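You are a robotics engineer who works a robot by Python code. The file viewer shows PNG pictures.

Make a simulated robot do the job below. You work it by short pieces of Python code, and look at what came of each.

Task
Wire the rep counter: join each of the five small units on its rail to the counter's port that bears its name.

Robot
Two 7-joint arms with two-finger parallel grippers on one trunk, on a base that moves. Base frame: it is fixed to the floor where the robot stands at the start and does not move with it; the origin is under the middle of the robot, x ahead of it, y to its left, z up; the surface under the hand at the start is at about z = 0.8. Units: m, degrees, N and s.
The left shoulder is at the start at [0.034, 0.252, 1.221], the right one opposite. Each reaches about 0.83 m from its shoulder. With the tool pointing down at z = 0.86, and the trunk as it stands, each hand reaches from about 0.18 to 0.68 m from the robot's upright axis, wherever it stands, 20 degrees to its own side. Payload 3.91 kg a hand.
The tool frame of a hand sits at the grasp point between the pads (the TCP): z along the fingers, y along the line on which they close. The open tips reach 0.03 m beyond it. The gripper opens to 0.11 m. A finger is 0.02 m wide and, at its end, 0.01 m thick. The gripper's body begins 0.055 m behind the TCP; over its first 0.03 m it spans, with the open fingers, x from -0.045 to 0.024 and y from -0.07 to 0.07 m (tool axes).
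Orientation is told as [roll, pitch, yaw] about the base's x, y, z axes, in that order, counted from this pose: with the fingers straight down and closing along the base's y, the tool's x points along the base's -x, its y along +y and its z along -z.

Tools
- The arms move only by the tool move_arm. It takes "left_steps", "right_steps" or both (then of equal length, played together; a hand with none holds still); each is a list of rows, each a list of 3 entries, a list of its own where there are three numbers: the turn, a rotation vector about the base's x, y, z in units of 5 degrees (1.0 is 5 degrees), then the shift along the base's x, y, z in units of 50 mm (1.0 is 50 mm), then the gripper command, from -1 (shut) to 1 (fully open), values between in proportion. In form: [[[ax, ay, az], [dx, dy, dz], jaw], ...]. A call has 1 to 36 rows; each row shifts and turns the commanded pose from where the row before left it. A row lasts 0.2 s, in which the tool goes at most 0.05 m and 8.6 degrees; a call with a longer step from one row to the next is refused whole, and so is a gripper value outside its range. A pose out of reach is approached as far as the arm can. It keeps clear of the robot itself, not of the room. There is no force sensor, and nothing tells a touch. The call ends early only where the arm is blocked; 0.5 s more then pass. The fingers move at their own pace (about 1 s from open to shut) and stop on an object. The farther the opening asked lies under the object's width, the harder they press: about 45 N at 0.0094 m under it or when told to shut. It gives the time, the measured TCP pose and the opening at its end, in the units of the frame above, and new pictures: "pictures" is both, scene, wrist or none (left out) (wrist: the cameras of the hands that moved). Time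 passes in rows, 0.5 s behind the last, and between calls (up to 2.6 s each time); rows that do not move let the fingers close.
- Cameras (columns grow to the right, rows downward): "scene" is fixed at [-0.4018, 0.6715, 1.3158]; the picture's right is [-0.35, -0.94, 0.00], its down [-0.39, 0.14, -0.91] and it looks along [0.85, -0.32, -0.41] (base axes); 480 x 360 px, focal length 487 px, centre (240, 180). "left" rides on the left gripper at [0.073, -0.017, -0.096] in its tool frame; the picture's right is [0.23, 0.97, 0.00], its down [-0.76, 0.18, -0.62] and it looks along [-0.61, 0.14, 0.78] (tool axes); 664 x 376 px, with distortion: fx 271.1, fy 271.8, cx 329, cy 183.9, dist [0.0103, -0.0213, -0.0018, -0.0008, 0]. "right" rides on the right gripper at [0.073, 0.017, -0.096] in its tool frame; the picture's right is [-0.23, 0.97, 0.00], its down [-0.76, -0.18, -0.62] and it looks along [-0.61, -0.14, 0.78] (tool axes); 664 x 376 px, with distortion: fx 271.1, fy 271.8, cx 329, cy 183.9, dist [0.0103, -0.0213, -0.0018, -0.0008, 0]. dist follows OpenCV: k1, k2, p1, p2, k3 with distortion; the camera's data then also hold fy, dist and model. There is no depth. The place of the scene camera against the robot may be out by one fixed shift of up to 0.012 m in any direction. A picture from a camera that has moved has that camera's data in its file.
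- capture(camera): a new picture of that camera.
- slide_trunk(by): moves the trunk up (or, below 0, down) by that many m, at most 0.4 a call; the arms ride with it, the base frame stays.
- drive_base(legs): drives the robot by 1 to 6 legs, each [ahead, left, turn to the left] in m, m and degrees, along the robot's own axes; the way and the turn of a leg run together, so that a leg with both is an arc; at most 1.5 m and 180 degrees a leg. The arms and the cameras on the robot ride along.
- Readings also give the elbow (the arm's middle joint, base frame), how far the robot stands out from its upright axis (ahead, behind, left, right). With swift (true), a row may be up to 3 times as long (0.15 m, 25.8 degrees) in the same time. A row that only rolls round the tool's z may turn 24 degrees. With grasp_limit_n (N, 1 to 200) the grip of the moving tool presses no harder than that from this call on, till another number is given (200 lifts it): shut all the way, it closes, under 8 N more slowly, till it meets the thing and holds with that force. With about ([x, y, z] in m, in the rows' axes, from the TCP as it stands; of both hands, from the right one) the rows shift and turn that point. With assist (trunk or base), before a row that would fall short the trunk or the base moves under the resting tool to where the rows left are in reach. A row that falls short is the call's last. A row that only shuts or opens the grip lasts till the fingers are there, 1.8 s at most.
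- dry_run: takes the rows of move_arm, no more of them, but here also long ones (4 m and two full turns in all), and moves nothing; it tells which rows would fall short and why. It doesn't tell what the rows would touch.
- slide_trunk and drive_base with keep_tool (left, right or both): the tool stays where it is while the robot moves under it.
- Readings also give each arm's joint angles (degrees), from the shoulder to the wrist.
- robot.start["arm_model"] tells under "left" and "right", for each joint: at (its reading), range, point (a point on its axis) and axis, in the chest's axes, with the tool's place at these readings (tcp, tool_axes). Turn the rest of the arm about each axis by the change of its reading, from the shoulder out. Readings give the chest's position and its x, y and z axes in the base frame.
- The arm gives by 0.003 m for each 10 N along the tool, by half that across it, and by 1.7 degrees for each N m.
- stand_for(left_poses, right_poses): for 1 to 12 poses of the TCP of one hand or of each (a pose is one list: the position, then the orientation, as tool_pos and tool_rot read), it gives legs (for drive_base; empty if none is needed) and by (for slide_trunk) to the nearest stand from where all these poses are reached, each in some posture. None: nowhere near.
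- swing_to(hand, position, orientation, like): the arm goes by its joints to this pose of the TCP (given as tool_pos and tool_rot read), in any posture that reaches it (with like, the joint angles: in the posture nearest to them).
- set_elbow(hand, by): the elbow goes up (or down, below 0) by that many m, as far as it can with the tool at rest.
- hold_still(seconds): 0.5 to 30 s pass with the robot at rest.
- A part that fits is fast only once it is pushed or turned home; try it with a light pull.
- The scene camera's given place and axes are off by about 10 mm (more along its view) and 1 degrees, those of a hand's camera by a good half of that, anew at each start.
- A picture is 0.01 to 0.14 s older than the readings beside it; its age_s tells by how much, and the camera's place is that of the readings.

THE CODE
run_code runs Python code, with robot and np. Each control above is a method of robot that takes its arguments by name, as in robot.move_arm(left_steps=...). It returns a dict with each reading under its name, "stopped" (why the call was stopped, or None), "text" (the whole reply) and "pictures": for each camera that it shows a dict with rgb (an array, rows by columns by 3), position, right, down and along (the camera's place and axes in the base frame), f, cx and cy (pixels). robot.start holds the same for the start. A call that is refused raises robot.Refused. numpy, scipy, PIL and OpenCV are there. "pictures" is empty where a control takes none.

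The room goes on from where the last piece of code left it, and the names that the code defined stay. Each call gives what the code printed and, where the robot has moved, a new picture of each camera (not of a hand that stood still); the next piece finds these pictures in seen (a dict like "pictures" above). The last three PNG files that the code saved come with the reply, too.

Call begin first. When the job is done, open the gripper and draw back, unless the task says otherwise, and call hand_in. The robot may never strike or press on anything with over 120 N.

Request:
begin()

```text
The code runs in /workdir/runs/start0.
time: 0.0
left_tool_pos: [0.2563, 0.3487, 1.2217]
left_tool_rot: [0.1, 0.0, 0.0]
left_width: 0.1101
left_joint angles: [28.2, 112.2, 19.9, 133.8, -51.8, 96.2, -132.5]
left_elbow: [0.0326, 0.555, 1.3629]
right_tool_pos: [0.3613, 0.0541, 1.1957]
right_tool_rot: [0.1, 0.0, 0.0]
right_width: 0.11
right_joint angles: [122.4, 4.3, -78.6, 95.0, -72.6, 100.7, -86.1]
right_elbow: [0.3549, -0.2481, 1.3216]
trunk travel left (down, up): [-0.475, 0.039]
robot x, y, heading: [-0.0047, -0.0008, -0.1]
stands out: [0.433, 0.28, 0.635, 0.317]
chest position: [0.0144, -0.0003, 1.2265]
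chest axes: [[0.9602, 0.0, -0.2792], [0.0, 1.0, 0.0], [0.2792, 0.0, 0.9602]]
at 0 s; pictures: scene, right, left
```

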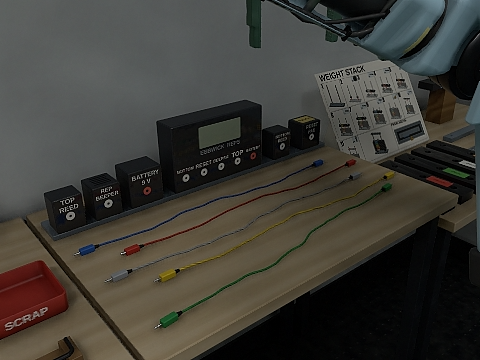

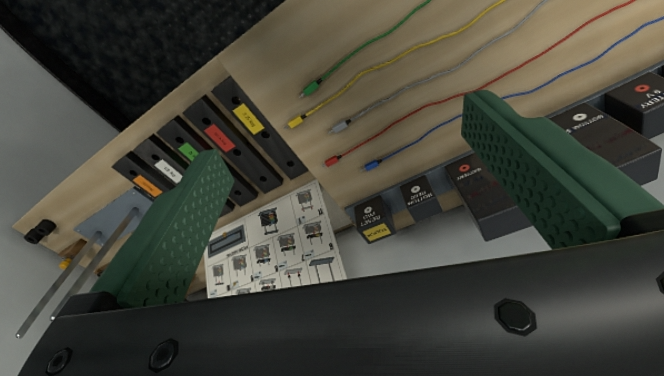

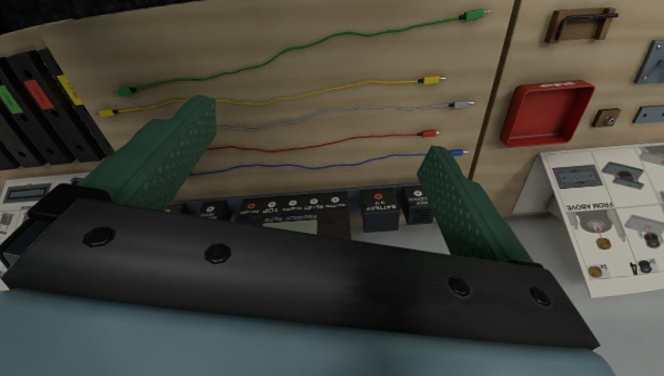

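```python
import numpy as np, cv2
from PIL import Image
print(robot.start.keys())
for k,v in robot.start['pictures'].items():
    print(k,{a:b for a,b in v.items() if a!='rgb'})
print(robot.start['arm_model'])
im=robot.start['pictures']['scene']['rgb']
Image.fromarray(im).resize((1440,1080),Image.LANCZOS).save('s.png')
import os; print(os.getcwd())
```

```text
dict_keys(['stopped', 'text', 'time', 'left_tool_pos', 'left_tool_rot', 'left_width', 'left_joint angles', 'left_elbow', 'right_tool_pos', 'right_tool_rot', 'right_width', 'right_joint angles', 'right_elbow', 'trunk travel left (down, up)', 'robot x, y, heading', 'stands out', 'chest position', 'chest axes', 'pictures', 'arm_model'])
scene {'position': array([-0.4018,  0.6715,  1.3158]), 'right': array([-0.3464, -0.9381,  0.    ]), 'down': array([-0.3893,  0.1438, -0.9098]), 'along': array([ 0.8535, -0.3151, -0.415 ]), 'f': 486.9, 'cx': 240.0, 'cy': 180.0, 'age_s': 0.038}
right {'position': array([0.2878, 0.0702, 1.2909]), 'right': array([ 2.280e-01,  9.737e-01, -5.000e-04]), 'down': array([ 0.761 , -0.1778,  0.6239]), 'along': array([ 0.6074, -0.1426, -0.7815]), 'f': 271.1, 'cx': 329.0, 'cy': 183.9, 'fy': 271.8, 'dist': array([ 0.0103, -0.0213, -0.0018, -0.0008,  0.    ]), 'model': 'radial', 'age_s': 0.053}
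left {'position': array([0.1824, 0.3319, 1.3156]), 'right': array([-0.2266,  0.974 ,  0.0015]), 'down': array([0.7614, 0.1762, 0.6239]), 'along': array([ 0.6074,  0.1426, -0.7815]), 'f': 271.1, 'cx': 329.0, 'cy': 183.9, 'fy': 271.8, 'dist': array([ 0.0103, -0.0213, -0.0018, -0.0008,  0.    ]), 'model': 'radial', 'age_s': 0.041}
{'left': {'at': [28.24, 112.18, 19.86, 133.77, -51.78, 96.22, -132.47], 'range': [[-66.0, 170.0], [-23.0, 147.0], [-147.0, 147.0], [2.0, 144.0], [-164.0, 164.0], [-115.0, 115.0], [-172.0, 172.0]], 'point': [[0.02, 0.182, 0.0], [0.02, 0.252, 0.0], [0.0022, 0.3445, 0.0332], [-0.0191, 0.5563, 0.1323], [0.0516, 0.5016, 0.1832], [0.1799, 0.3485, 0.2441], [0.1953, 0.3485, 0.1913]], 'axis': [[0.0, -1.0, 0.0], [0.881, 0.0, 0.4732], [0.1786, -0.926, -0.3326], [0.7115, 0.355, -0.6064], [-0.6143, 0.7332, -0.2914], [0.7082, 0.6753, 0.206], [-0.2793, 0.0, 0.9602]], 'slides': [False, False, False, False, False, False, False], 'tcp': [0.233, 0.3485, 0.0616], 'tool_axes': [[-0.9602, -0.0001, -0.2793], [-0.0001, 1.0, 0.0], [0.2793, 0.0, -0.9602]]}, 'right': {'at': [122.35, 4.34, -78.63, 94.99, -72.6, 100.67, -86.11], 'range': [[-66.0, 170.0], [-23.0, 147.0], [-147.0, 147.0], [2.0, 144.0], [-164.0, 164.0], [-115.0, 115.0], [-172.0, 172.0]], 'point': [[0.02, -0.182, 0.0], [0.02, -0.252, 0.0], [0.1041, -0.2596, 0.0533], [0.299, -0.2479, 0.1838], [0.3127, -0.1512, 0.2159], [0.2885, 0.0536, 0.2491], [0.3039, 0.0536, 0.1963]], 'axis': [[0.0, -1.0, 0.0], [0.5351, 0.0, -0.8448], [0.8423, -0.0758, 0.5336], [-0.5373, -0.1966, 0.8202], [-0.1158, 0.9804, 0.1591], [-0.9578, -0.0678, -0.2792], [0.2798, 0.0001, -0.9601]], 'slides': [False, False, False, False, False, False, False], 'tcp': [0.3417, 0.0536, 0.0667], 'tool_axes': [[-0.9601, 0.0, -0.2798], [-0.0001, 1.0, 0.0001], [0.2798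, 0.0001, -0.9601]]}}
/workdir/runs/start0
at 0 s; pictures: s.png
```

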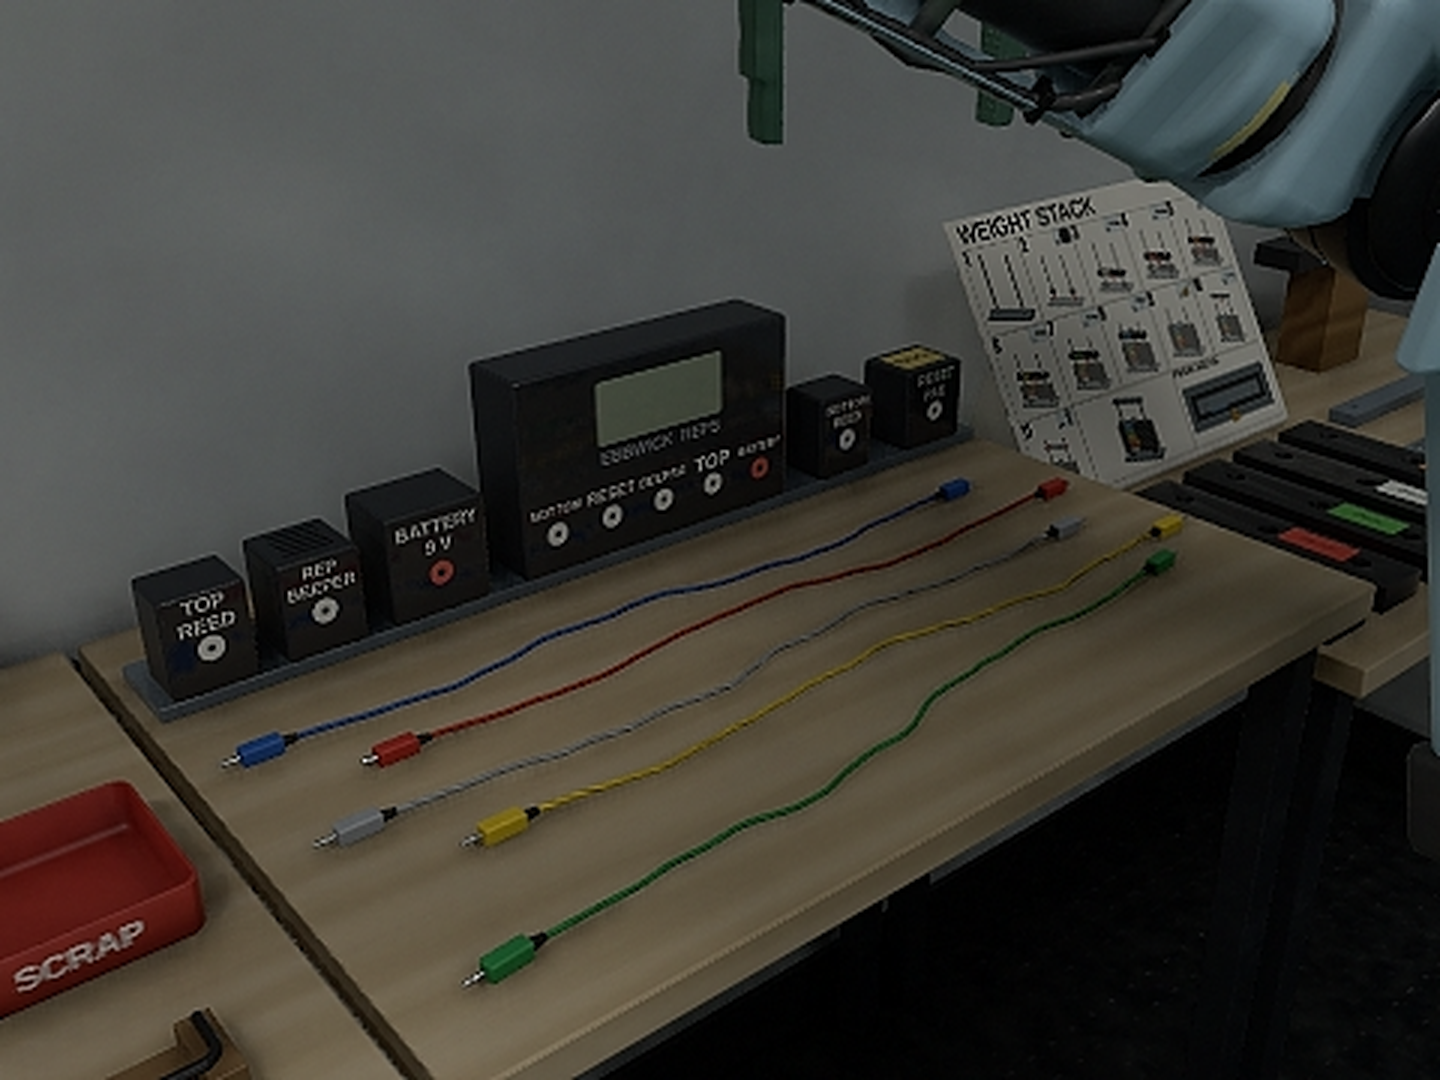

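```python
from scipy.spatial.transform import Rotation as Rot
from PIL import ImageDraw
np.set_printoptions(precision=4,suppress=True,linewidth=150)
def KD(p):
    K=np.array([[p['f'],0,p['cx']],[0,p.get('fy',p['f']),p['cy']],[0,0,1.]])
    return K,np.array(p.get('dist',np.zeros(5)),float)
def camR(p): return np.stack([p['right'],p['down'],p['along']],1)
def ray(p,u,v):
    K,D=KD(p)
    n=cv2.undistortPoints(np.array([[[u,v]]],float),K,D)[0,0]
    d=camR(p)@np.array([n[0],n[1],1.]); return np.array(p['position']),d/np.linalg.norm(d)
def onplane(p,u,v,val,ax=2):
    o,d=ray(p,u,v); return o+d*(val-o[ax])/d[ax]
def proj(p,X):
    K,D=KD(p); X=np.atleast_2d(X)
    c=(X-np.array(p['position']))@camR(p)
    return cv2.projectPoints(c,np.zeros(3),np.zeros(3),K,D)[0].reshape(-1,2)
def tri(obs):
    A=np.zeros((3,3));b=np.zeros(3)
    for p,u,v in obs:
        o,d=ray(p,u,v);M=np.eye(3)-np.outer(d,d);A+=M;b+=M@o
    X=np.linalg.solve(A,b)
    return X,[ (proj(p,X)[0]-[u,v]).round(1) for p,u,v in obs]
def crop(p,box,s,name,grid=None,gain=1.0):
    im=p['rgb'] if isinstance(p,dict) else p
    x0,y0,x1,y1=box
    a=np.clip(im[y0:y1,x0:x1].astype(float)*gain,0,255).astype(np.uint8)
    I=Image.fromarray(a).resize(((x1-x0)*s,(y1-y0)*s),Image.BICUBIC)
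    if grid:
        d=ImageDraw.Draw(I)
        for x in range((x0//grid+1)*grid,x1,grid):
            X=(x-x0+.5)*s; d.line([X,0,X,8],fill=(255,255,0)); d.text((X+2,8),str(x),fill=(255,255,0))
        for y in range((y0//grid+1)*grid,y1,grid):
            Y=(y-y0+.5)*s; d.line([0,Y,8,Y],fill=(255,255,0)); d.text((10,Y-5),str(y),fill=(255,255,0))
    if name: I.save(name)
    return I
P0=robot.start['pictures']
S=P0['scene'];L=P0['left'];Rr=P0['right']
for n,(u,v) in dict(blueL=(262,748),redL=(397,748),greyL=(358,828),yelL=(503,826),greenL=(508,957),blueR=(955,490),redR=(1052,490),greyR=(1065,529),yelR=(1166,527),greenR=(1160,562),railL=(165,718),railR=(972,437),tabcorner=(1372,590),tabLback=(80,650)).items():
    print(n,onplane(S,u/3,v/3,0.806))
print(tri([(S,508/3,957/3),(L,474,14)]))
print(tri([(S,1160/3,562/3),(L,125,91),(Rr,311,88)]))
print(tri([(S,1166/3,527/3),(L,106,113),(Rr,296,121)]))
print(tri([(S,441/3,573/3),(L,379,197),(Rr,642,89)]))
print(tri([(S,759/3,468/3),(L,251,205),(Rr,464,167)]))
print(tri([(S,934/3,410/3),(Rr,367,210)]))
```

```text
blueL [0.447 0.671 0.806]
redL [0.417  0.5899 0.806 ]
greyL [0.338 0.625 0.806]
yelL [0.3105 0.5447 0.806 ]
greenL [0.1971 0.5673 0.806 ]
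blueR [0.6754 0.046  0.806 ]
redR [ 0.6449 -0.0367  0.806 ]
greyR [ 0.5657 -0.0002  0.806 ]
yelR [ 0.5394 -0.0838  0.806 ]
greenR [ 0.4821 -0.0367  0.806 ]
railL [0.5072 0.7286 0.806 ]
railR [ 0.7914 -0.0363  0.806 ]
tabcorner [ 0.3816 -0.1614  0.806 ]
tabLback [0.6272 0.7841 0.806 ]
(array([0.1867, 0.5692, 0.8149]), [array([-0.1, -0. ]), array([-0., -0.])])
(array([0.4363, 0.0059, 0.8302]), [array([-2.3,  1.2]), array([-5.1, -0.5]), array([ 1.1, -0.8])])
(array([ 0.4878, -0.037 ,  0.8321]), [array([-2.,  1.]), array([-4.4, -0.7]), array([ 0.9, -0.3])])
(array([0.546 , 0.5328, 0.8626]), [array([ 0.3, -0.1]), array([0.6, 0.2]), array([-0.6,  0. ])])
(array([0.6337, 0.2542, 0.8685]), [array([0.3, 1.2]), array([-1.2,  1.5]), array([ 1.3, -0.7])])
(array([0.7   , 0.0578, 0.8751]), [array([0.4, 0.3]), array([0.6, 0.5])])
at 0 s; pictures: none, as the robot has not moved
```

```python
R0=np.diag([-1.,1,-1])
def RPY(r): return Rot.from_euler('xyz',r,degrees=True).as_matrix()@R0
def toRPY(R): return Rot.from_matrix(R@R0.T).as_euler('xyz',degrees=True)
st=dict(robot.start)
jaw={'left':1.0,'right':1.0}
def upd(r):
    for k,v in r.items():
        st[k]=v
    if r.get('stopped'): print('STOPPED:',r['stopped'])
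    return r
def pose(h): return np.array(st[h+'_tool_pos'],float),RPY(st[h+'_tool_rot'])
def rows_between(p0,Ra,p1,Rb,j,ds=0.04,da=7.5,nmin=1):
    rv=Rot.from_matrix(Rb@Ra.T).as_rotvec(degrees=True); dp=np.array(p1)-p0
    n=int(max(nmin,np.ceil(np.linalg.norm(dp)/ds),np.ceil(np.linalg.norm(rv)/da)))
    return [[list(map(float,rv/n/5)),list(map(float,dp/n/0.05)),float(j)] for _ in range(n)]
def plan(h,wps,j=None,ds=0.04,da=7.5):
    p,R=pose(h); rows=[]
    j=jaw[h] if j is None else j
    for q,Q in wps:
        q=p if q is None else np.array(q,float)
        Q=R if Q is None else (np.array(Q) if np.shape(Q)==(3,3) else RPY(Q))
        rows+=rows_between(p,R,q,Q,j,ds,da); p,R=q,Q
    return rows
def show(h):
    print(h,'pos',np.array(st[h+'_tool_pos']),'rot',st[h+'_tool_rot'],'w',st[h+'_width'],'q',st[h+'_joint angles'],'elbow',st[h+'_elbow'],'t',st['time'])
def go(h,wps,j=None,ds=0.04,da=7.5,pics='none',quiet=False,**kw):
    rows=plan(h,wps,j,ds,da)
    if j is not None: jaw[h]=j
    while rows:
        r=upd(robot.move_arm(**{h+'_steps':rows[:36]},pictures=pics if len(rows)<=36 else 'none',**kw)); rows=rows[36:]
        if r.get('stopped'): break
    if not quiet: show(h)
    return r
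def dry(h,wps):
    rows=plan(h,wps,ds=0.08,da=15)
    r=robot.dry_run(**{h+'_steps':rows}); print(len(rows),r['text']); return r
def cap(c): return robot.capture(camera=c)['pictures'][c]
dry('left',[([0.40,0.45,1.02],[0,-15,20])])
dry('right',[([0.50,0.10,1.02],[0,-15,20])])
```

```text
4 every row is in reach
3 every row is in reach
at 0 s; pictures: scene
```

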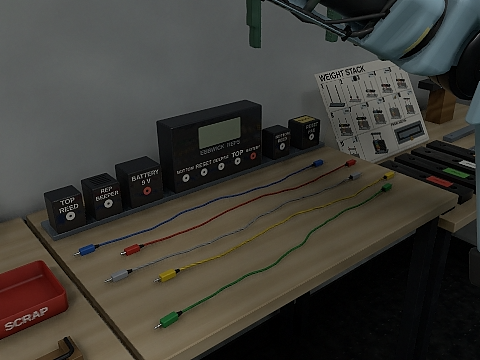

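```python
go('left',[([0.40,0.48,1.0],[0,-15,20])])
go('right',[([0.52,0.10,1.0],[0,-15,20])])
V={}
V['L1']=cap('left');V['R1']=cap('right');V['S1']=cap('scene')
```

```text
left pos [0.3991 0.48   0.9982] rot [-0.3, -14.8, 20.1] w 0.1101 q [27.0, 85.4, -15.2, 116.9, -106.9, 78.4, -130.6] elbow [0.067, 0.5819, 1.1901] t 2.1
right pos [0.5212 0.0984 1.0004] rot [-0.5, -15.0, 20.1] w 0.11 q [104.6, -3.0, -95.4, 71.3, -102.3, 76.3, -123.6] elbow [0.3642, -0.2034, 1.2128] t 4.0
at 4 s; pictures: scene, right, left
```

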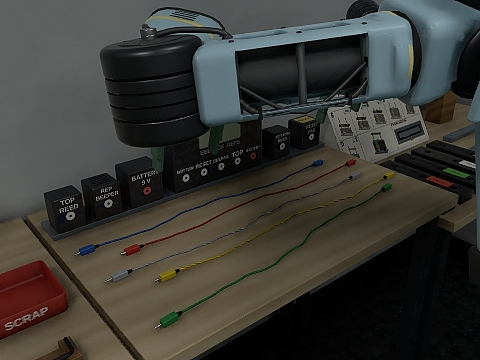

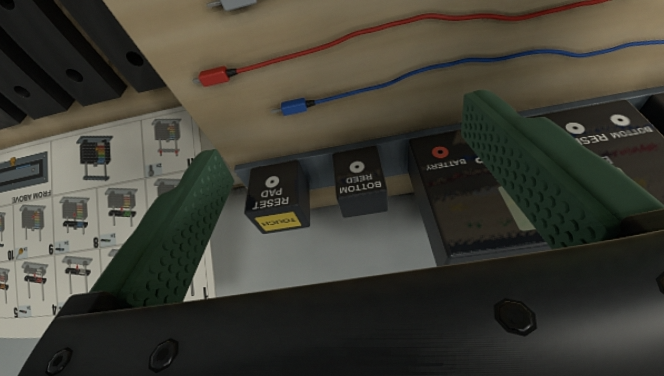

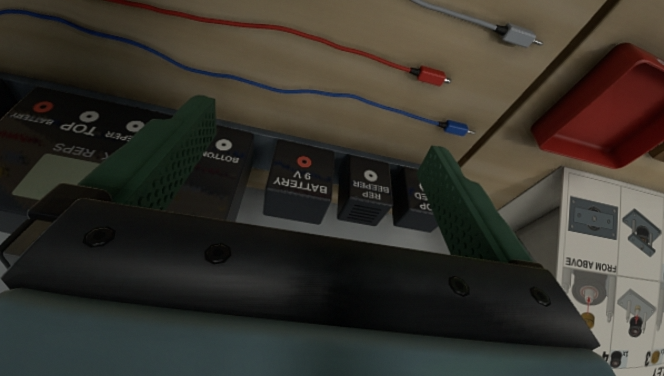

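```python
S1,L1,R1=V['S1'],V['L1'],V['R1']
pts={}
pts['uBEEP']=tri([(S,324/3,610/3),(L1,370,175)])
pts['uBATT']=tri([(S,441/3,573/3),(L1,304,162),(L,379,197),(Rr,642,89)])
pts['cBOT']=tri([(S,558/3,534/3),(L1,223,145),(R1,620,120)])
pts['cBATT']=tri([(S,759/3,468/3),(L1,43,107),(R1,439,152)])
pts['uBOT']=tri([(S,847/3,439/3),(R1,357,166),(Rr,415,190)])
pts['uRES']=tri([(S,934/3,410/3),(R1,272,182),(Rr,367,210)])
pts['blueL']=tri([(S,262/3,748/3),(L1,456,128),(L,457,152)])
pts['redL']=tri([(S,397/3,748/3),(L1,432,76),(L,429,133)])
pts['blueR']=tri([(S,955/3,490/3),(R1,293,107),(Rr,372,165)])
pts['redR']=tri([(S,1052/3,490/3),(R1,213,76),(Rr,332,160)])
pts['ctrTopR']=tri([(S,785/3,315/3),(R1,447,257)])
for k,v in pts.items(): print(k,v)
d=pts['uBEEP'][0]-pts['uRES'][0]; print(np.degrees(np.arctan2(-d[0],d[1])))
crop(R1,(170,40,520,270),4,'a.png',grid=20,gain=1.4)
crop(L1,(200,10,560,240),4,'b.png',grid=20,gain=1.4)
```

```text
uBEEP (array([0.5265, 0.6157, 0.8536]), [array([1.2, 1.5]), array([0.4, 3. ])])
uBATT (array([0.5457, 0.5317, 0.8619]), [array([0.9, 0.2]), array([1.7, 2.9]), array([ 0.1, -0.2]), array([-1.5, -0.2])])
cBOT (array([0.5764, 0.4388, 0.8605]), [array([0.5, 2. ]), array([-1.2,  0.6]), array([1.9, 2.9])])
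cBATT (array([0.6437, 0.2538, 0.859 ]), [array([-1.1,  3.3]), array([-8.4,  0.4]), array([1.6, 3.2])])
uBOT (array([0.6676, 0.158 , 0.869 ]), [array([0.7, 1.3]), array([1.7, 5.3]), array([-0.8, -1.1])])
uRES (array([0.6984, 0.0571, 0.8729]), [array([0.9, 1.3]), array([1.1, 4.4]), array([ 0. , -0.7])])
blueL (array([0.4261, 0.6702, 0.8161]), [array([0.6, 1. ]), array([3.2, 1.2]), array([-1.5,  1. ])])
redL (array([0.3965, 0.5912, 0.8175]), [array([0.4, 0.5]), array([2.4, 0.2]), array([-0.9,  0.9])])
blueR (array([0.612 , 0.0813, 0.8349]), [array([0.5, 0.3]), array([2.9, 3.2]), array([-1.2, -0.7])])
redR (array([0.5803, 0.0061, 0.8375]), [array([ 0.3, -0.1]), array([2.3, 2.2]), array([-0.7, -0.7])])
ctrTopR (array([0.653 , 0.2251, 0.9871]), [array([0.4, 2.3]), array([1.3, 6.3])])
17.10650216064754
at 4 s; pictures: a.png, b.png
```

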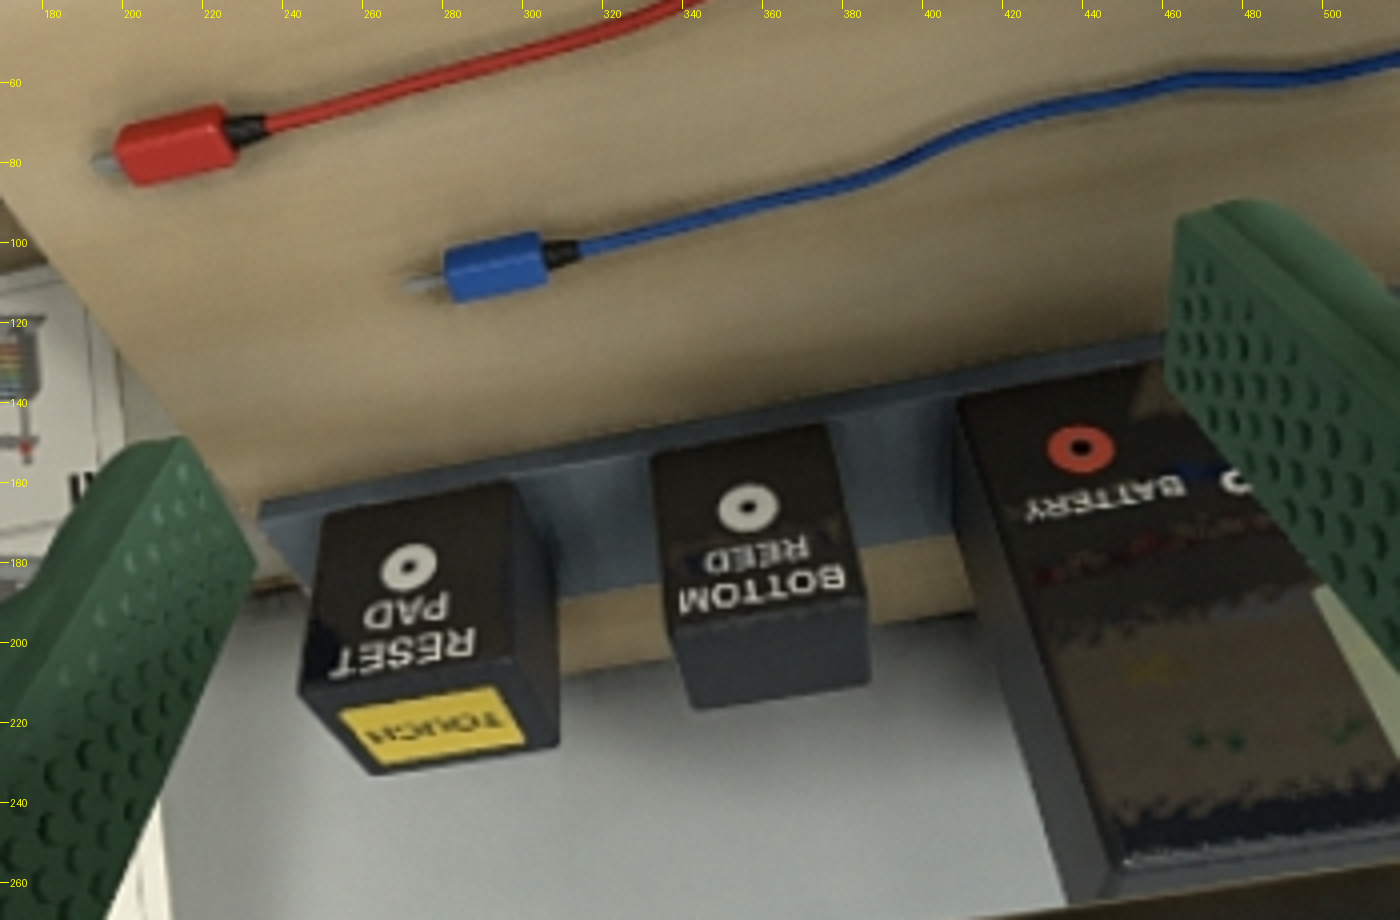

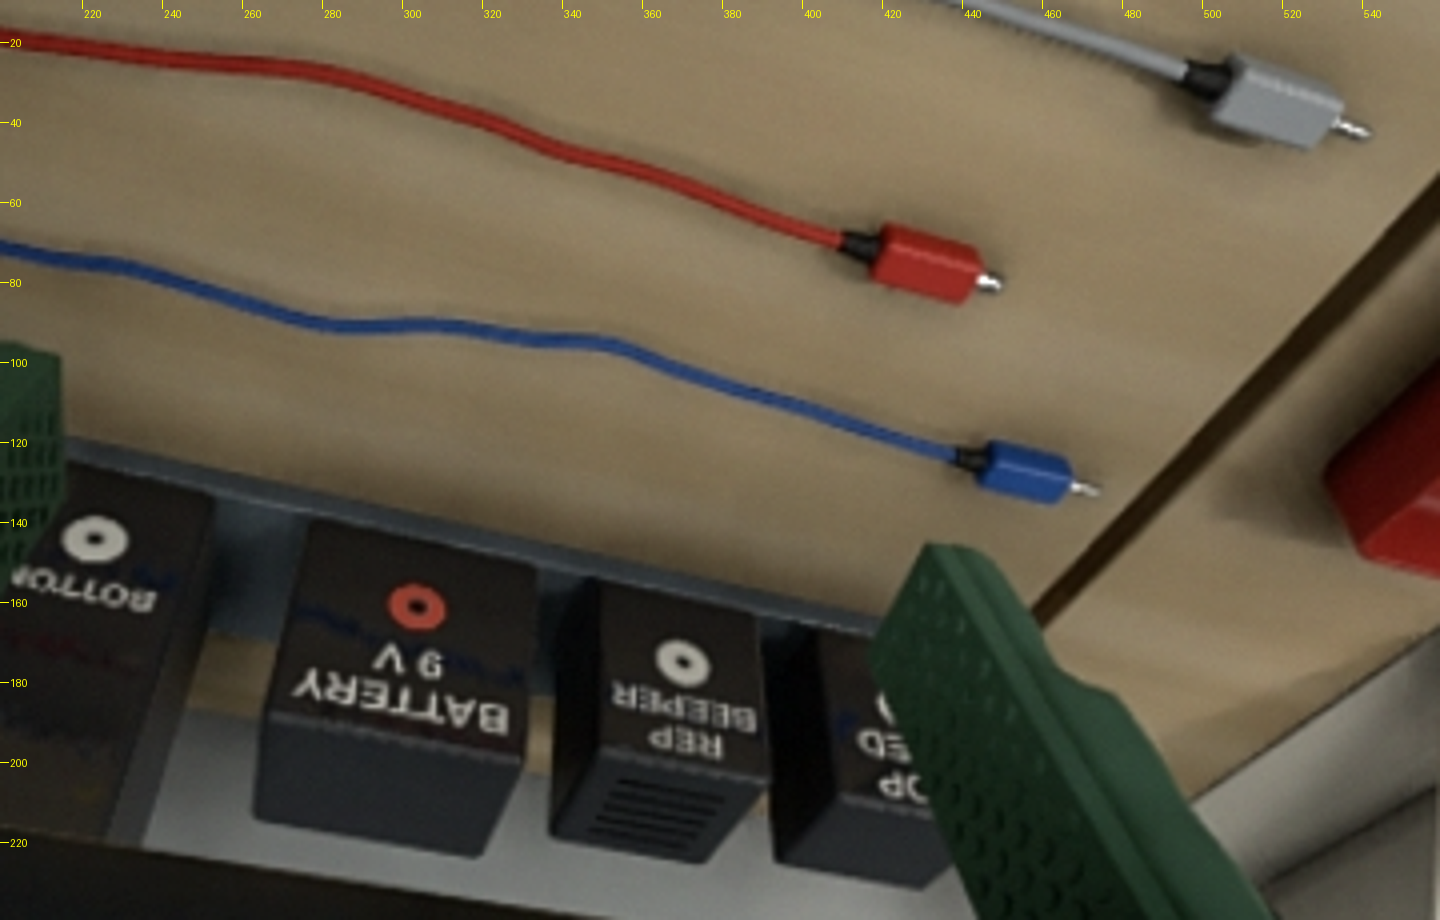

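```python
go('left',[([0.36,0.40,1.12],[0,-15,10])])
go('right',[([0.46,0.0,1.12],[0,-15,10]),([0.40,-0.20,1.12],[0,-15,0])])
r=upd(robot.drive_base(legs=[[0,0,17]]));print(r['text'])
```

```text
left pos [0.3582 0.4021 1.1225] rot [0.1, -15.4, 10.1] w 0.1101 q [48.7, 78.4, -10.3, 130.9, -95.5, 104.8, -127.5] elbow [0.0971, 0.5792, 1.177] t 5.4
right pos [ 0.399  -0.1965  1.1214] rot [0.1, -15.0, 0.2] w 0.11 q [118.1, 50.9, -85.9, 128.9, -90.8, 92.3, -102.3] elbow [0.26, -0.4901, 1.2682] t 8.0
time: 9.4
left_tool_pos: [0.2254, 0.4896, 1.1205]
left_tool_rot: [0.1, -15.2, 27.0]
left_width: 0.1101
left_joint angles: [49.4, 78.5, -9.9, 131.0, -95.0, 105.2, -127.4]
left_elbow: [-0.0736, 0.5821, 1.1757]
right_tool_pos: [0.4397, -0.0718, 1.1208]
right_tool_rot: [-0.1, -15.0, 17.2]
right_width: 0.11
right_joint angles: [118.1, 50.8, -86.0, 128.9, -90.8, 92.4, -102.2]
right_elbow: [0.3922, -0.3906, 1.2691]
trunk travel left (down, up): [-0.474, 0.041]
robot x, y, heading: [-0.0012, -0.0027, 17.3]
stands out: [0.427, 0.28, 0.652, 0.557]
chest position: [0.0147, 0.0048, 1.2242]
chest axes: [[0.9167, 0.2812, -0.2841], [-0.2932, 0.9561, 0.0002], [0.2716, 0.0831, 0.9588]]
at 9 s; pictures: scene, right, left
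```

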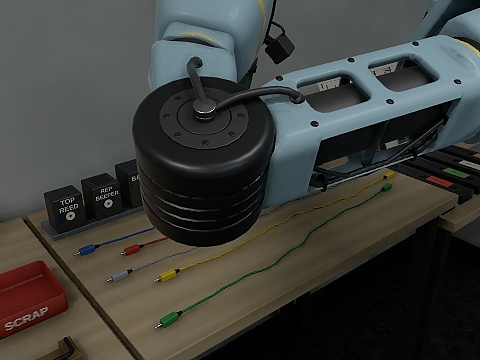

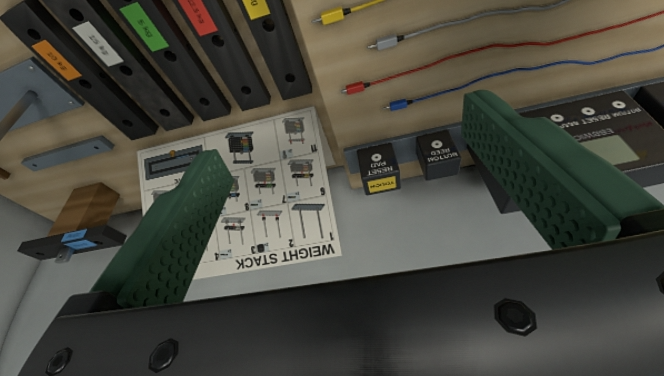

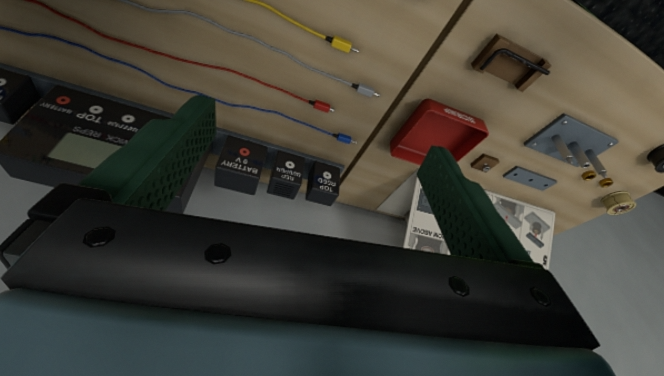

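```python
r=upd(robot.drive_base(legs=[[-0.01,0.18,0]]));print(r['text'])
```

```text
time: 12.0
left_tool_pos: [0.1628, 0.6594, 1.1205]
left_tool_rot: [0.1, -15.3, 27.1]
left_width: 0.1101
left_joint angles: [49.4, 78.5, -9.9, 131.0, -95.0, 105.2, -127.4]
left_elbow: [-0.1386, 0.749, 1.1765]
right_tool_pos: [0.3771, 0.0974, 1.1213]
right_tool_rot: [0.0, -15.0, 17.2]
right_width: 0.11
right_joint angles: [118.1, 50.8, -86.0, 128.9, -90.8, 92.3, -102.3]
right_elbow: [0.3324, -0.2243, 1.2654]
trunk travel left (down, up): [-0.474, 0.041]
robot x, y, heading: [-0.0631, 0.1671, 17.3]
stands out: [0.427, 0.28, 0.653, 0.556]
chest position: [-0.0479, 0.174, 1.2258]
chest axes: [[0.9165, 0.2821, -0.2838], [-0.2943, 0.9557, -0.0003], [0.2712, 0.0838, 0.9589]]
at 12 s; pictures: scene, right, left
```

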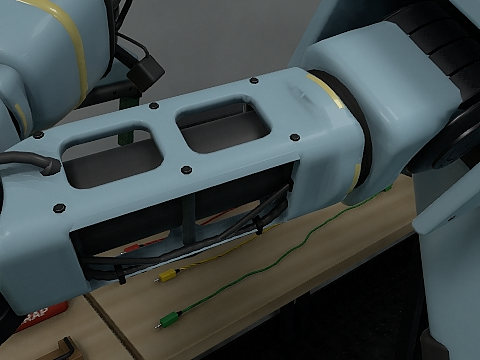

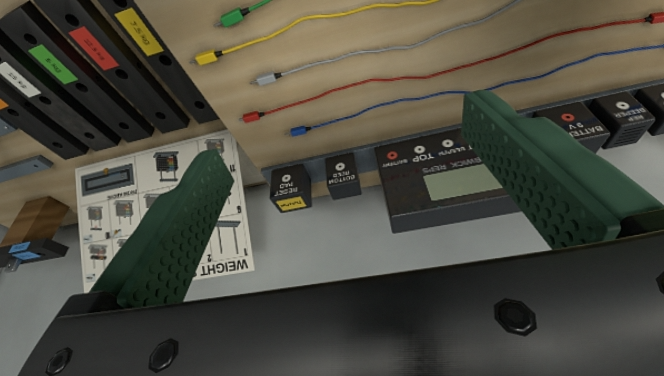

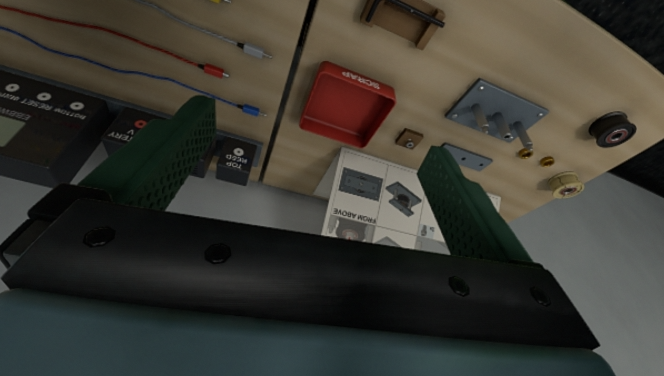

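```python
PSI=17.0
def Wm(): return Rot.from_euler('z',PSI,degrees=True).as_matrix()
def T(n,t,z): return Wm()@np.array([n,t,z],float)
def Ti(X): return np.asarray(X)@Wm()
def O(tilt,yaw=0,roll=0): return RPY([roll,-tilt,PSI+yaw])
views=[]
def snap(h,settle=True):
    if settle: upd(robot.hold_still(seconds=0.5))
    r=robot.capture(camera=h); upd(r); p=r['pictures'][h]
    p=dict(p); p['h']=h; p['tp'],p['tR']=pose(h); p['w']=st[h+'_width']
    return p
r=robot.capture(camera='left'); print(r['text']); print(r.keys())
calL=[(T(.52,.47,1.0),O(15,0)),(T(.58,.47,.92),O(25,0)),(T(.58,.40,.90),O(30,25)),(T(.58,.50,.92),O(25,-25)),(T(.57,.33,.92),O(25,0,15)),(T(.58,.25,.90),O(30,0)),(T(.57,.17,.93),O(15,-10,-15)),(T(.52,.25,1.0),O(10,-30))]
calR=[(T(.52,-.10,1.0),O(15,0)),(T(.58,-.10,.92),O(25,0)),(T(.58,-.04,.90),O(30,-25)),(T(.58,-.12,.92),O(25,25)),(T(.57,.02,.92),O(25,0,-15)),(T(.58,.10,.90),O(30,0)),(T(.57,.17,.93),O(15,10,15)),(T(.52,.10,1.0),O(10,30))]
dry('left',calL);dry('right',calR)
```

```text
taken
dict_keys(['stopped', 'text', 'taken', 'pictures'])
20 every row is in reach
20 every row is in reach
at 12 s; pictures: scene
```

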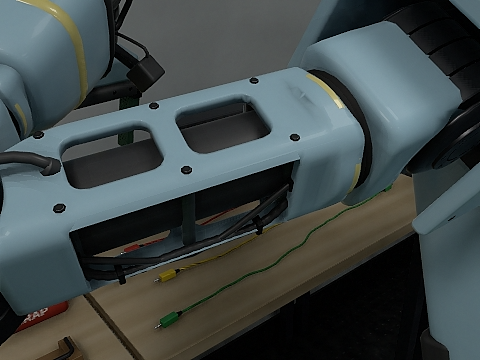

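```python
VL=[]
for q,Q in calL:
    r=go('left',[(q,Q)])
    if r.get('stopped'): break
    VL.append(snap('left'))
    print('   err',(VL[-1]['tp']-q)*1000, Rot.from_matrix(VL[-1]['tR']@Q.T).as_rotvec(degrees=True))
def mosaic(ps,name,cols=2,gain=1.3):
    ims=[np.clip((p['rgb'] if isinstance(p,dict) else np.array(p))*gain,0,255).astype(np.uint8) for p in ps]
    while len(ims)%cols: ims.append(np.zeros_like(ims[0]))
    Image.fromarray(np.vstack([np.hstack(ims[i:i+cols]) for i in range(0,len(ims),cols)])).save(name)
mosaic(VL,'a.png')
for p in VL: print(p['tR'].T@(p['position']-p['tp']), Rot.from_matrix(p['tR'].T@camR(p)).as_rotvec(degrees=True))
```

```text
left pos [0.3603 0.5997 1.001 ] rot [-0.2, -14.8, 17.1] w 0.1101 q [72.0, 45.7, -48.5, 102.2, -121.0, 97.8, -138.1] elbow [0.0355, 0.695, 1.0966] t 13.6
   err [ 0.2362 -1.9965  0.9   ] [-0.1847 -0.0566  0.0482]
left pos [0.4158 0.6193 0.9211] rot [0.5, -24.9, 16.9] w 0.1101 q [66.9, 41.6, -52.9, 90.6, -134.2, 78.1, -142.0] elbow [0.0457, 0.6753, 1.0634] t 15.2
   err [-1.4421  0.2612  1.    ] [0.4335 0.1321 0.1113]
left pos [0.4385 0.5533 0.8982] rot [0.0, -30.0, 42.0] w 0.1101 q [66.5, 28.4, -57.4, 88.3, -153.5, 88.3, -109.4] elbow [0.092, 0.6201, 1.0356] t 17.0
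   err [ 0.8919  1.1025 -1.6   ] [ 0.1312 -0.0165 -0.0499]
left pos [0.409  0.6488 0.9203] rot [-0.3, -24.9, -8.0] w 0.1101 q [77.7, 50.7, -68.6, 85.4, -110.4, 62.2, -172.6] elbow [0.0237, 0.7074, 1.1189] t 19.5
   err [0.4291 0.772  0.5   ] [-0.2693  0.0376 -0.0268]
left pos [0.4479 0.4811 0.92  ] rot [15.0, -25.0, 17.1] w 0.1101 q [82.2, 22.9, -77.8, 86.1, -141.2, 92.0, -116.6] elbow [0.1478, 0.6032, 1.0976] t 21.7
   err [-0.511  -0.9324  0.    ] [0. 0. 0.]
left pos [0.4816 0.4078 0.9024] rot [0.3, -29.9, 17.1] w 0.1101 q [78.4, 17.9, -75.5, 83.3, -143.9, 77.8, -115.9] elbow [0.1539, 0.578, 1.0713] t 23.4
   err [-0.1638 -0.8518  2.1   ] [0.2192 0.1718 0.2498]
left pos [0.4954 0.3292 0.928 ] rot [-15.6, -14.7, 6.8] w 0.1101 q [81.4, 9.8, -68.6, 70.0, -117.7, 74.8, -138.5] elbow [0.1806, 0.5368, 1.0881] t 25.0
   err [-0.1905  0.2763 -1.9   ] [-0.5038  0.1401 -0.2286]
left pos [0.4259 0.3912 1.001 ] rot [0.4, -10.2, -13.2] w 0.1101 q [88.9, 21.1, -70.8, 89.8, -112.8, 93.7, -146.9] elbow [0.1671, 0.6001, 1.1299] t 26.8
   err [ 2.1145 -0.1095  1.2   ] [ 0.2426 -0.2615 -0.0474]
[ 0.0741 -0.0162 -0.0965] [-32.4087 -25.783   73.5516]
[ 0.0721 -0.0165 -0.0939] [-32.4892 -25.7342  73.8083]
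[ 0.0728 -0.0172 -0.0946] [-32.373  -25.7923  73.661 ]
[ 0.0741 -0.0163 -0.0959] [-32.4184 -25.8553  73.6753]
[ 0.0717 -0.0163 -0.095 ] [-32.5844 -25.7522  73.6764]
[ 0.0738 -0.0151 -0.0953] [-32.4738 -25.9147  73.838 ]
[ 0.0743 -0.0166 -0.0953] [-32.6065 -25.8443  73.8337]
[ 0.0742 -0.0167 -0.0949] [-32.4184 -25.7119  73.8271]
at 27 s; pictures: scene, left, a.png
```

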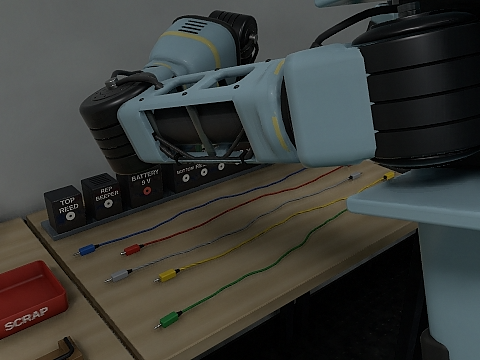

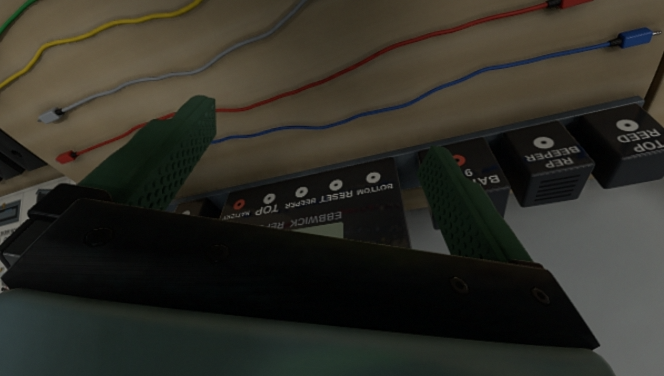

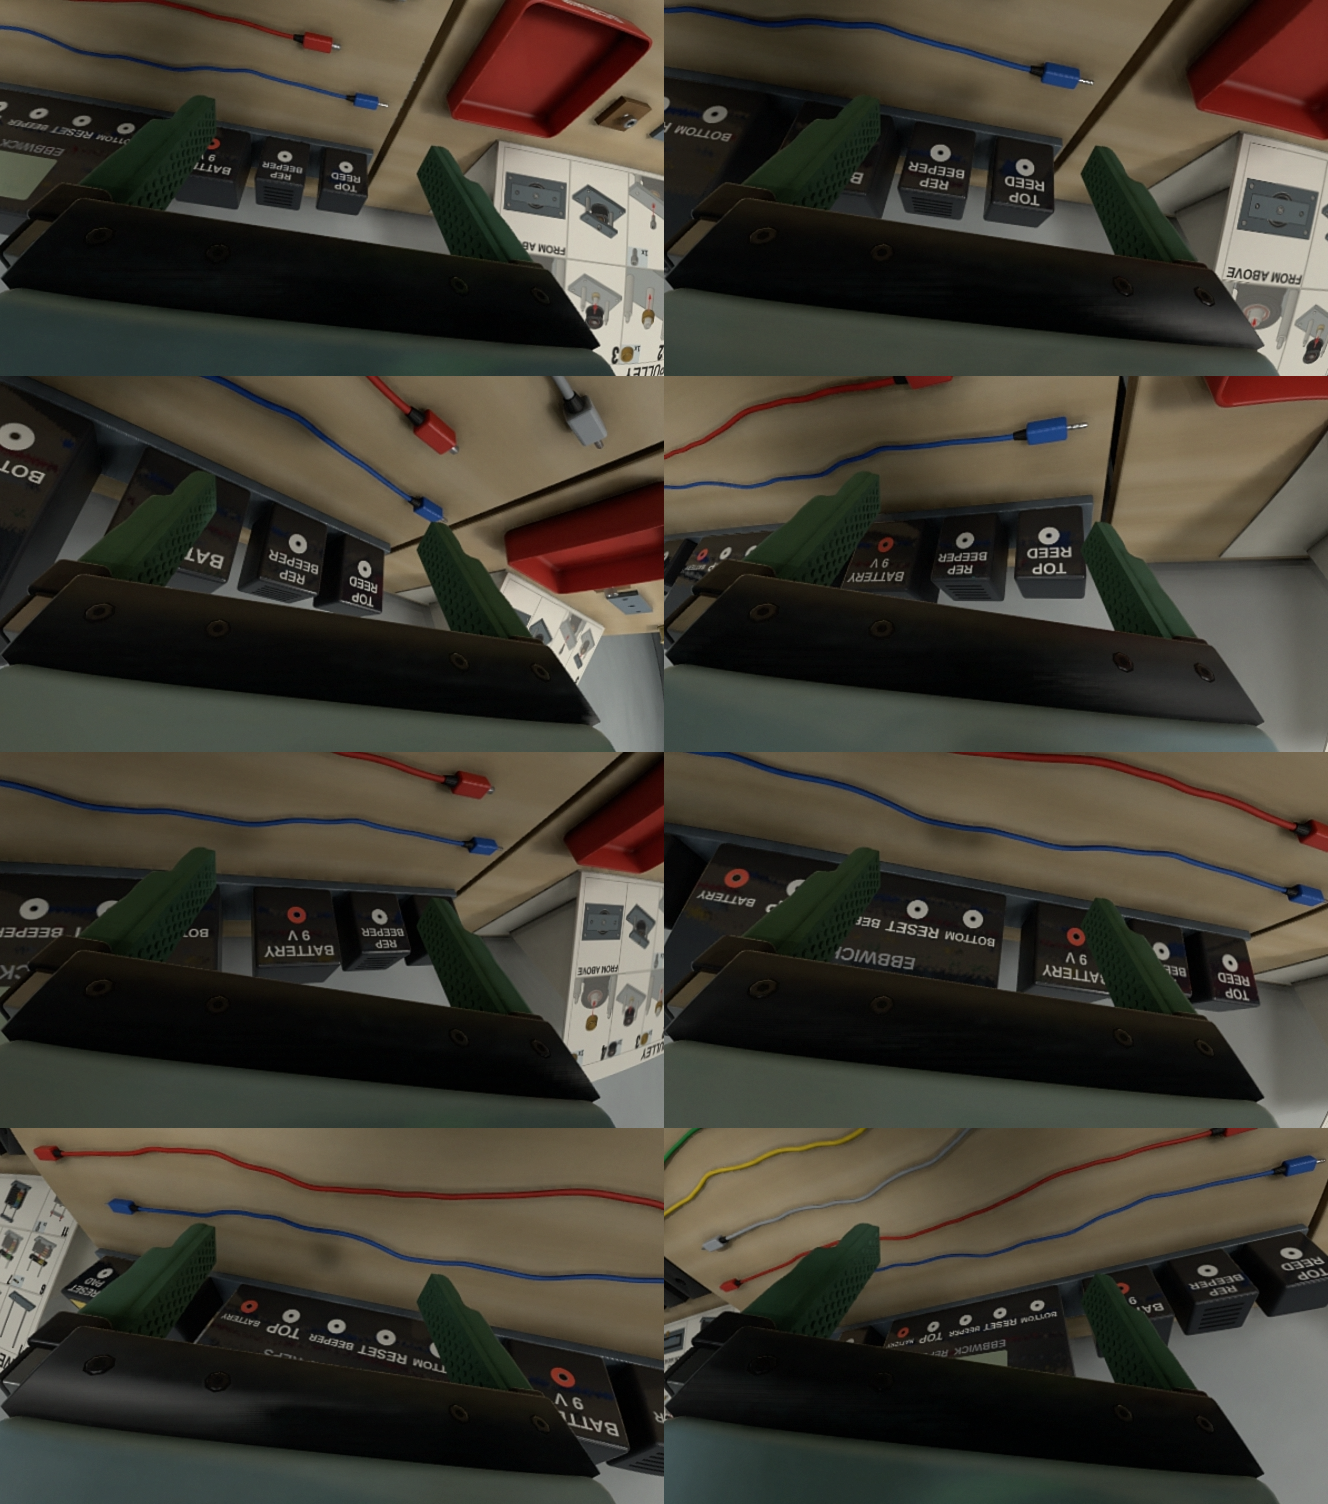

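```python
go('left',[(T(.50,.50,1.03),O(15,0))])
VR=[]
for q,Q in calR:
    r=go('right',[(q,Q)])
    if r.get('stopped'): break
    VR.append(snap('right'))
mosaic(VR,'a.png')
for p in VR: print(p['tR'].T@(p['position']-p['tp']), Rot.from_matrix(p['tR'].T@camR(p)).as_rotvec(degrees=True))
for i in range(4):
    p=snap('right'); print(p['tp'],p['position'],p['along'],st['right_joint angles'],st['chest position'])
```

```text
left pos [0.33   0.6226 1.0273] rot [-0.1, -15.0, 17.0] w 0.1101 q [83.8, 57.0, -61.9, 107.0, -109.9, 91.1, -135.3] elbow [0.0043, 0.7289, 1.1532] t 29.2
right pos [0.5245 0.0568 0.9975] rot [0.0, -14.9, 17.2] w 0.11 q [104.3, 52.2, -93.7, 102.5, -104.2, 75.6, -127.9] elbow [0.3354, -0.2308, 1.2105] t 30.8
right pos [0.5851 0.0756 0.9219] rot [-0.1, -24.9, 16.9] w 0.11 q [95.6, 46.2, -95.8, 90.7, -118.3, 60.5, -126.4] elbow [0.3453, -0.2011, 1.1706] t 32.3
right pos [0.5664 0.1302 0.9037] rot [-0.1, -30.4, -8.3] w 0.11 q [92.1, 34.0, -95.5, 89.2, -133.3, 74.7, -89.4] elbow [0.3638, -0.1319, 1.145] t 34.0
right pos [0.5916 0.0562 0.9197] rot [0.2, -24.7, 42.2] w 0.11 q [96.7, 50.3, -97.4, 86.6, -101.9, 50.8, -164.7] elbow [0.3373, -0.2214, 1.1775] t 36.2
right pos [0.5385 0.1871 0.9217] rot [-14.9, -25.0, 16.8] w 0.11 q [97.9, 24.8, -100.6, 87.2, -126.4, 80.5, -106.2] elbow [0.3754, -0.0774, 1.1669] t 38.2
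right pos [0.5242 0.2649 0.8977] rot [0.1, -29.8, 16.6] w 0.11 q [92.9, 20.3, -97.9, 84.3, -131.6, 66.7, -103.5] elbow [0.3718, -0.0539, 1.1434] t 39.8
right pos [0.496  0.3296 0.931 ] rot [15.0, -15.1, 27.2] w 0.11 q [93.3, 15.2, -88.8, 72.9, -102.5, 63.0, -133.7] elbow [0.3695, -0.0237, 1.1447] t 41.6
right pos [0.4678 0.2443 0.9999] rot [0.0, -10.3, 47.1] w 0.11 q [103.4, 25.4, -91.3, 91.3, -99.0, 79.2, -143.3] elbow [0.3784, -0.0819, 1.2044] t 43.4
[ 0.0742  0.0162 -0.0977] [-27.4221 -34.4369  98.6122]
[ 0.0714  0.0176 -0.098 ] [-27.2756 -34.6576  98.739 ]
[ 0.0723  0.0181 -0.0968] [-27.3616 -34.433   98.7959]
[ 0.0727  0.0183 -0.0978] [-27.4085 -34.4872  98.8422]
[ 0.0744  0.0163 -0.0951] [-27.3816 -34.5825  98.675 ]
[ 0.0735  0.0169 -0.0964] [-27.4373 -34.5899  98.7885]
[ 0.074   0.0167 -0.0969] [-27.4522 -34.6423  98.5536]
[ 0.0723  0.0173 -0.0975] [-27.3634 -34.665   98.798 ]
[0.4694 0.2456 1.0009] [0.3955 0.1923 1.0835] [ 0.6057  0.4389 -0.6637] [103.4, 25.1, -91.3, 90.9, -98.8, 79.4, -143.3] [-0.0475, 0.1728, 1.2243]
[0.4693 0.2456 1.0009] [0.3954 0.1924 1.0835] [ 0.6057  0.439  -0.6637] [103.4, 25.1, -91.3, 90.9, -98.8, 79.4, -143.3] [-0.0474, 0.1728, 1.2243]
[0.4693 0.2456 1.0009] [0.3954 0.1923 1.0835] [ 0.6057  0.439  -0.6637] [103.4, 25.1, -91.3, 90.9, -98.8, 79.4, -143.3] [-0.0475, 0.1728, 1.2243]
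[0.4694 0.2456 1.0009] [0.3954 0.1923 1.0835] [ 0.6057  0.439  -0.6637] [103.4, 25.1, -91.3, 90.9, -98.8, 79.4, -143.3] [-0.0475, 0.1728, 1.2243]
at 46 s; pictures: scene, right, left, a.png
```

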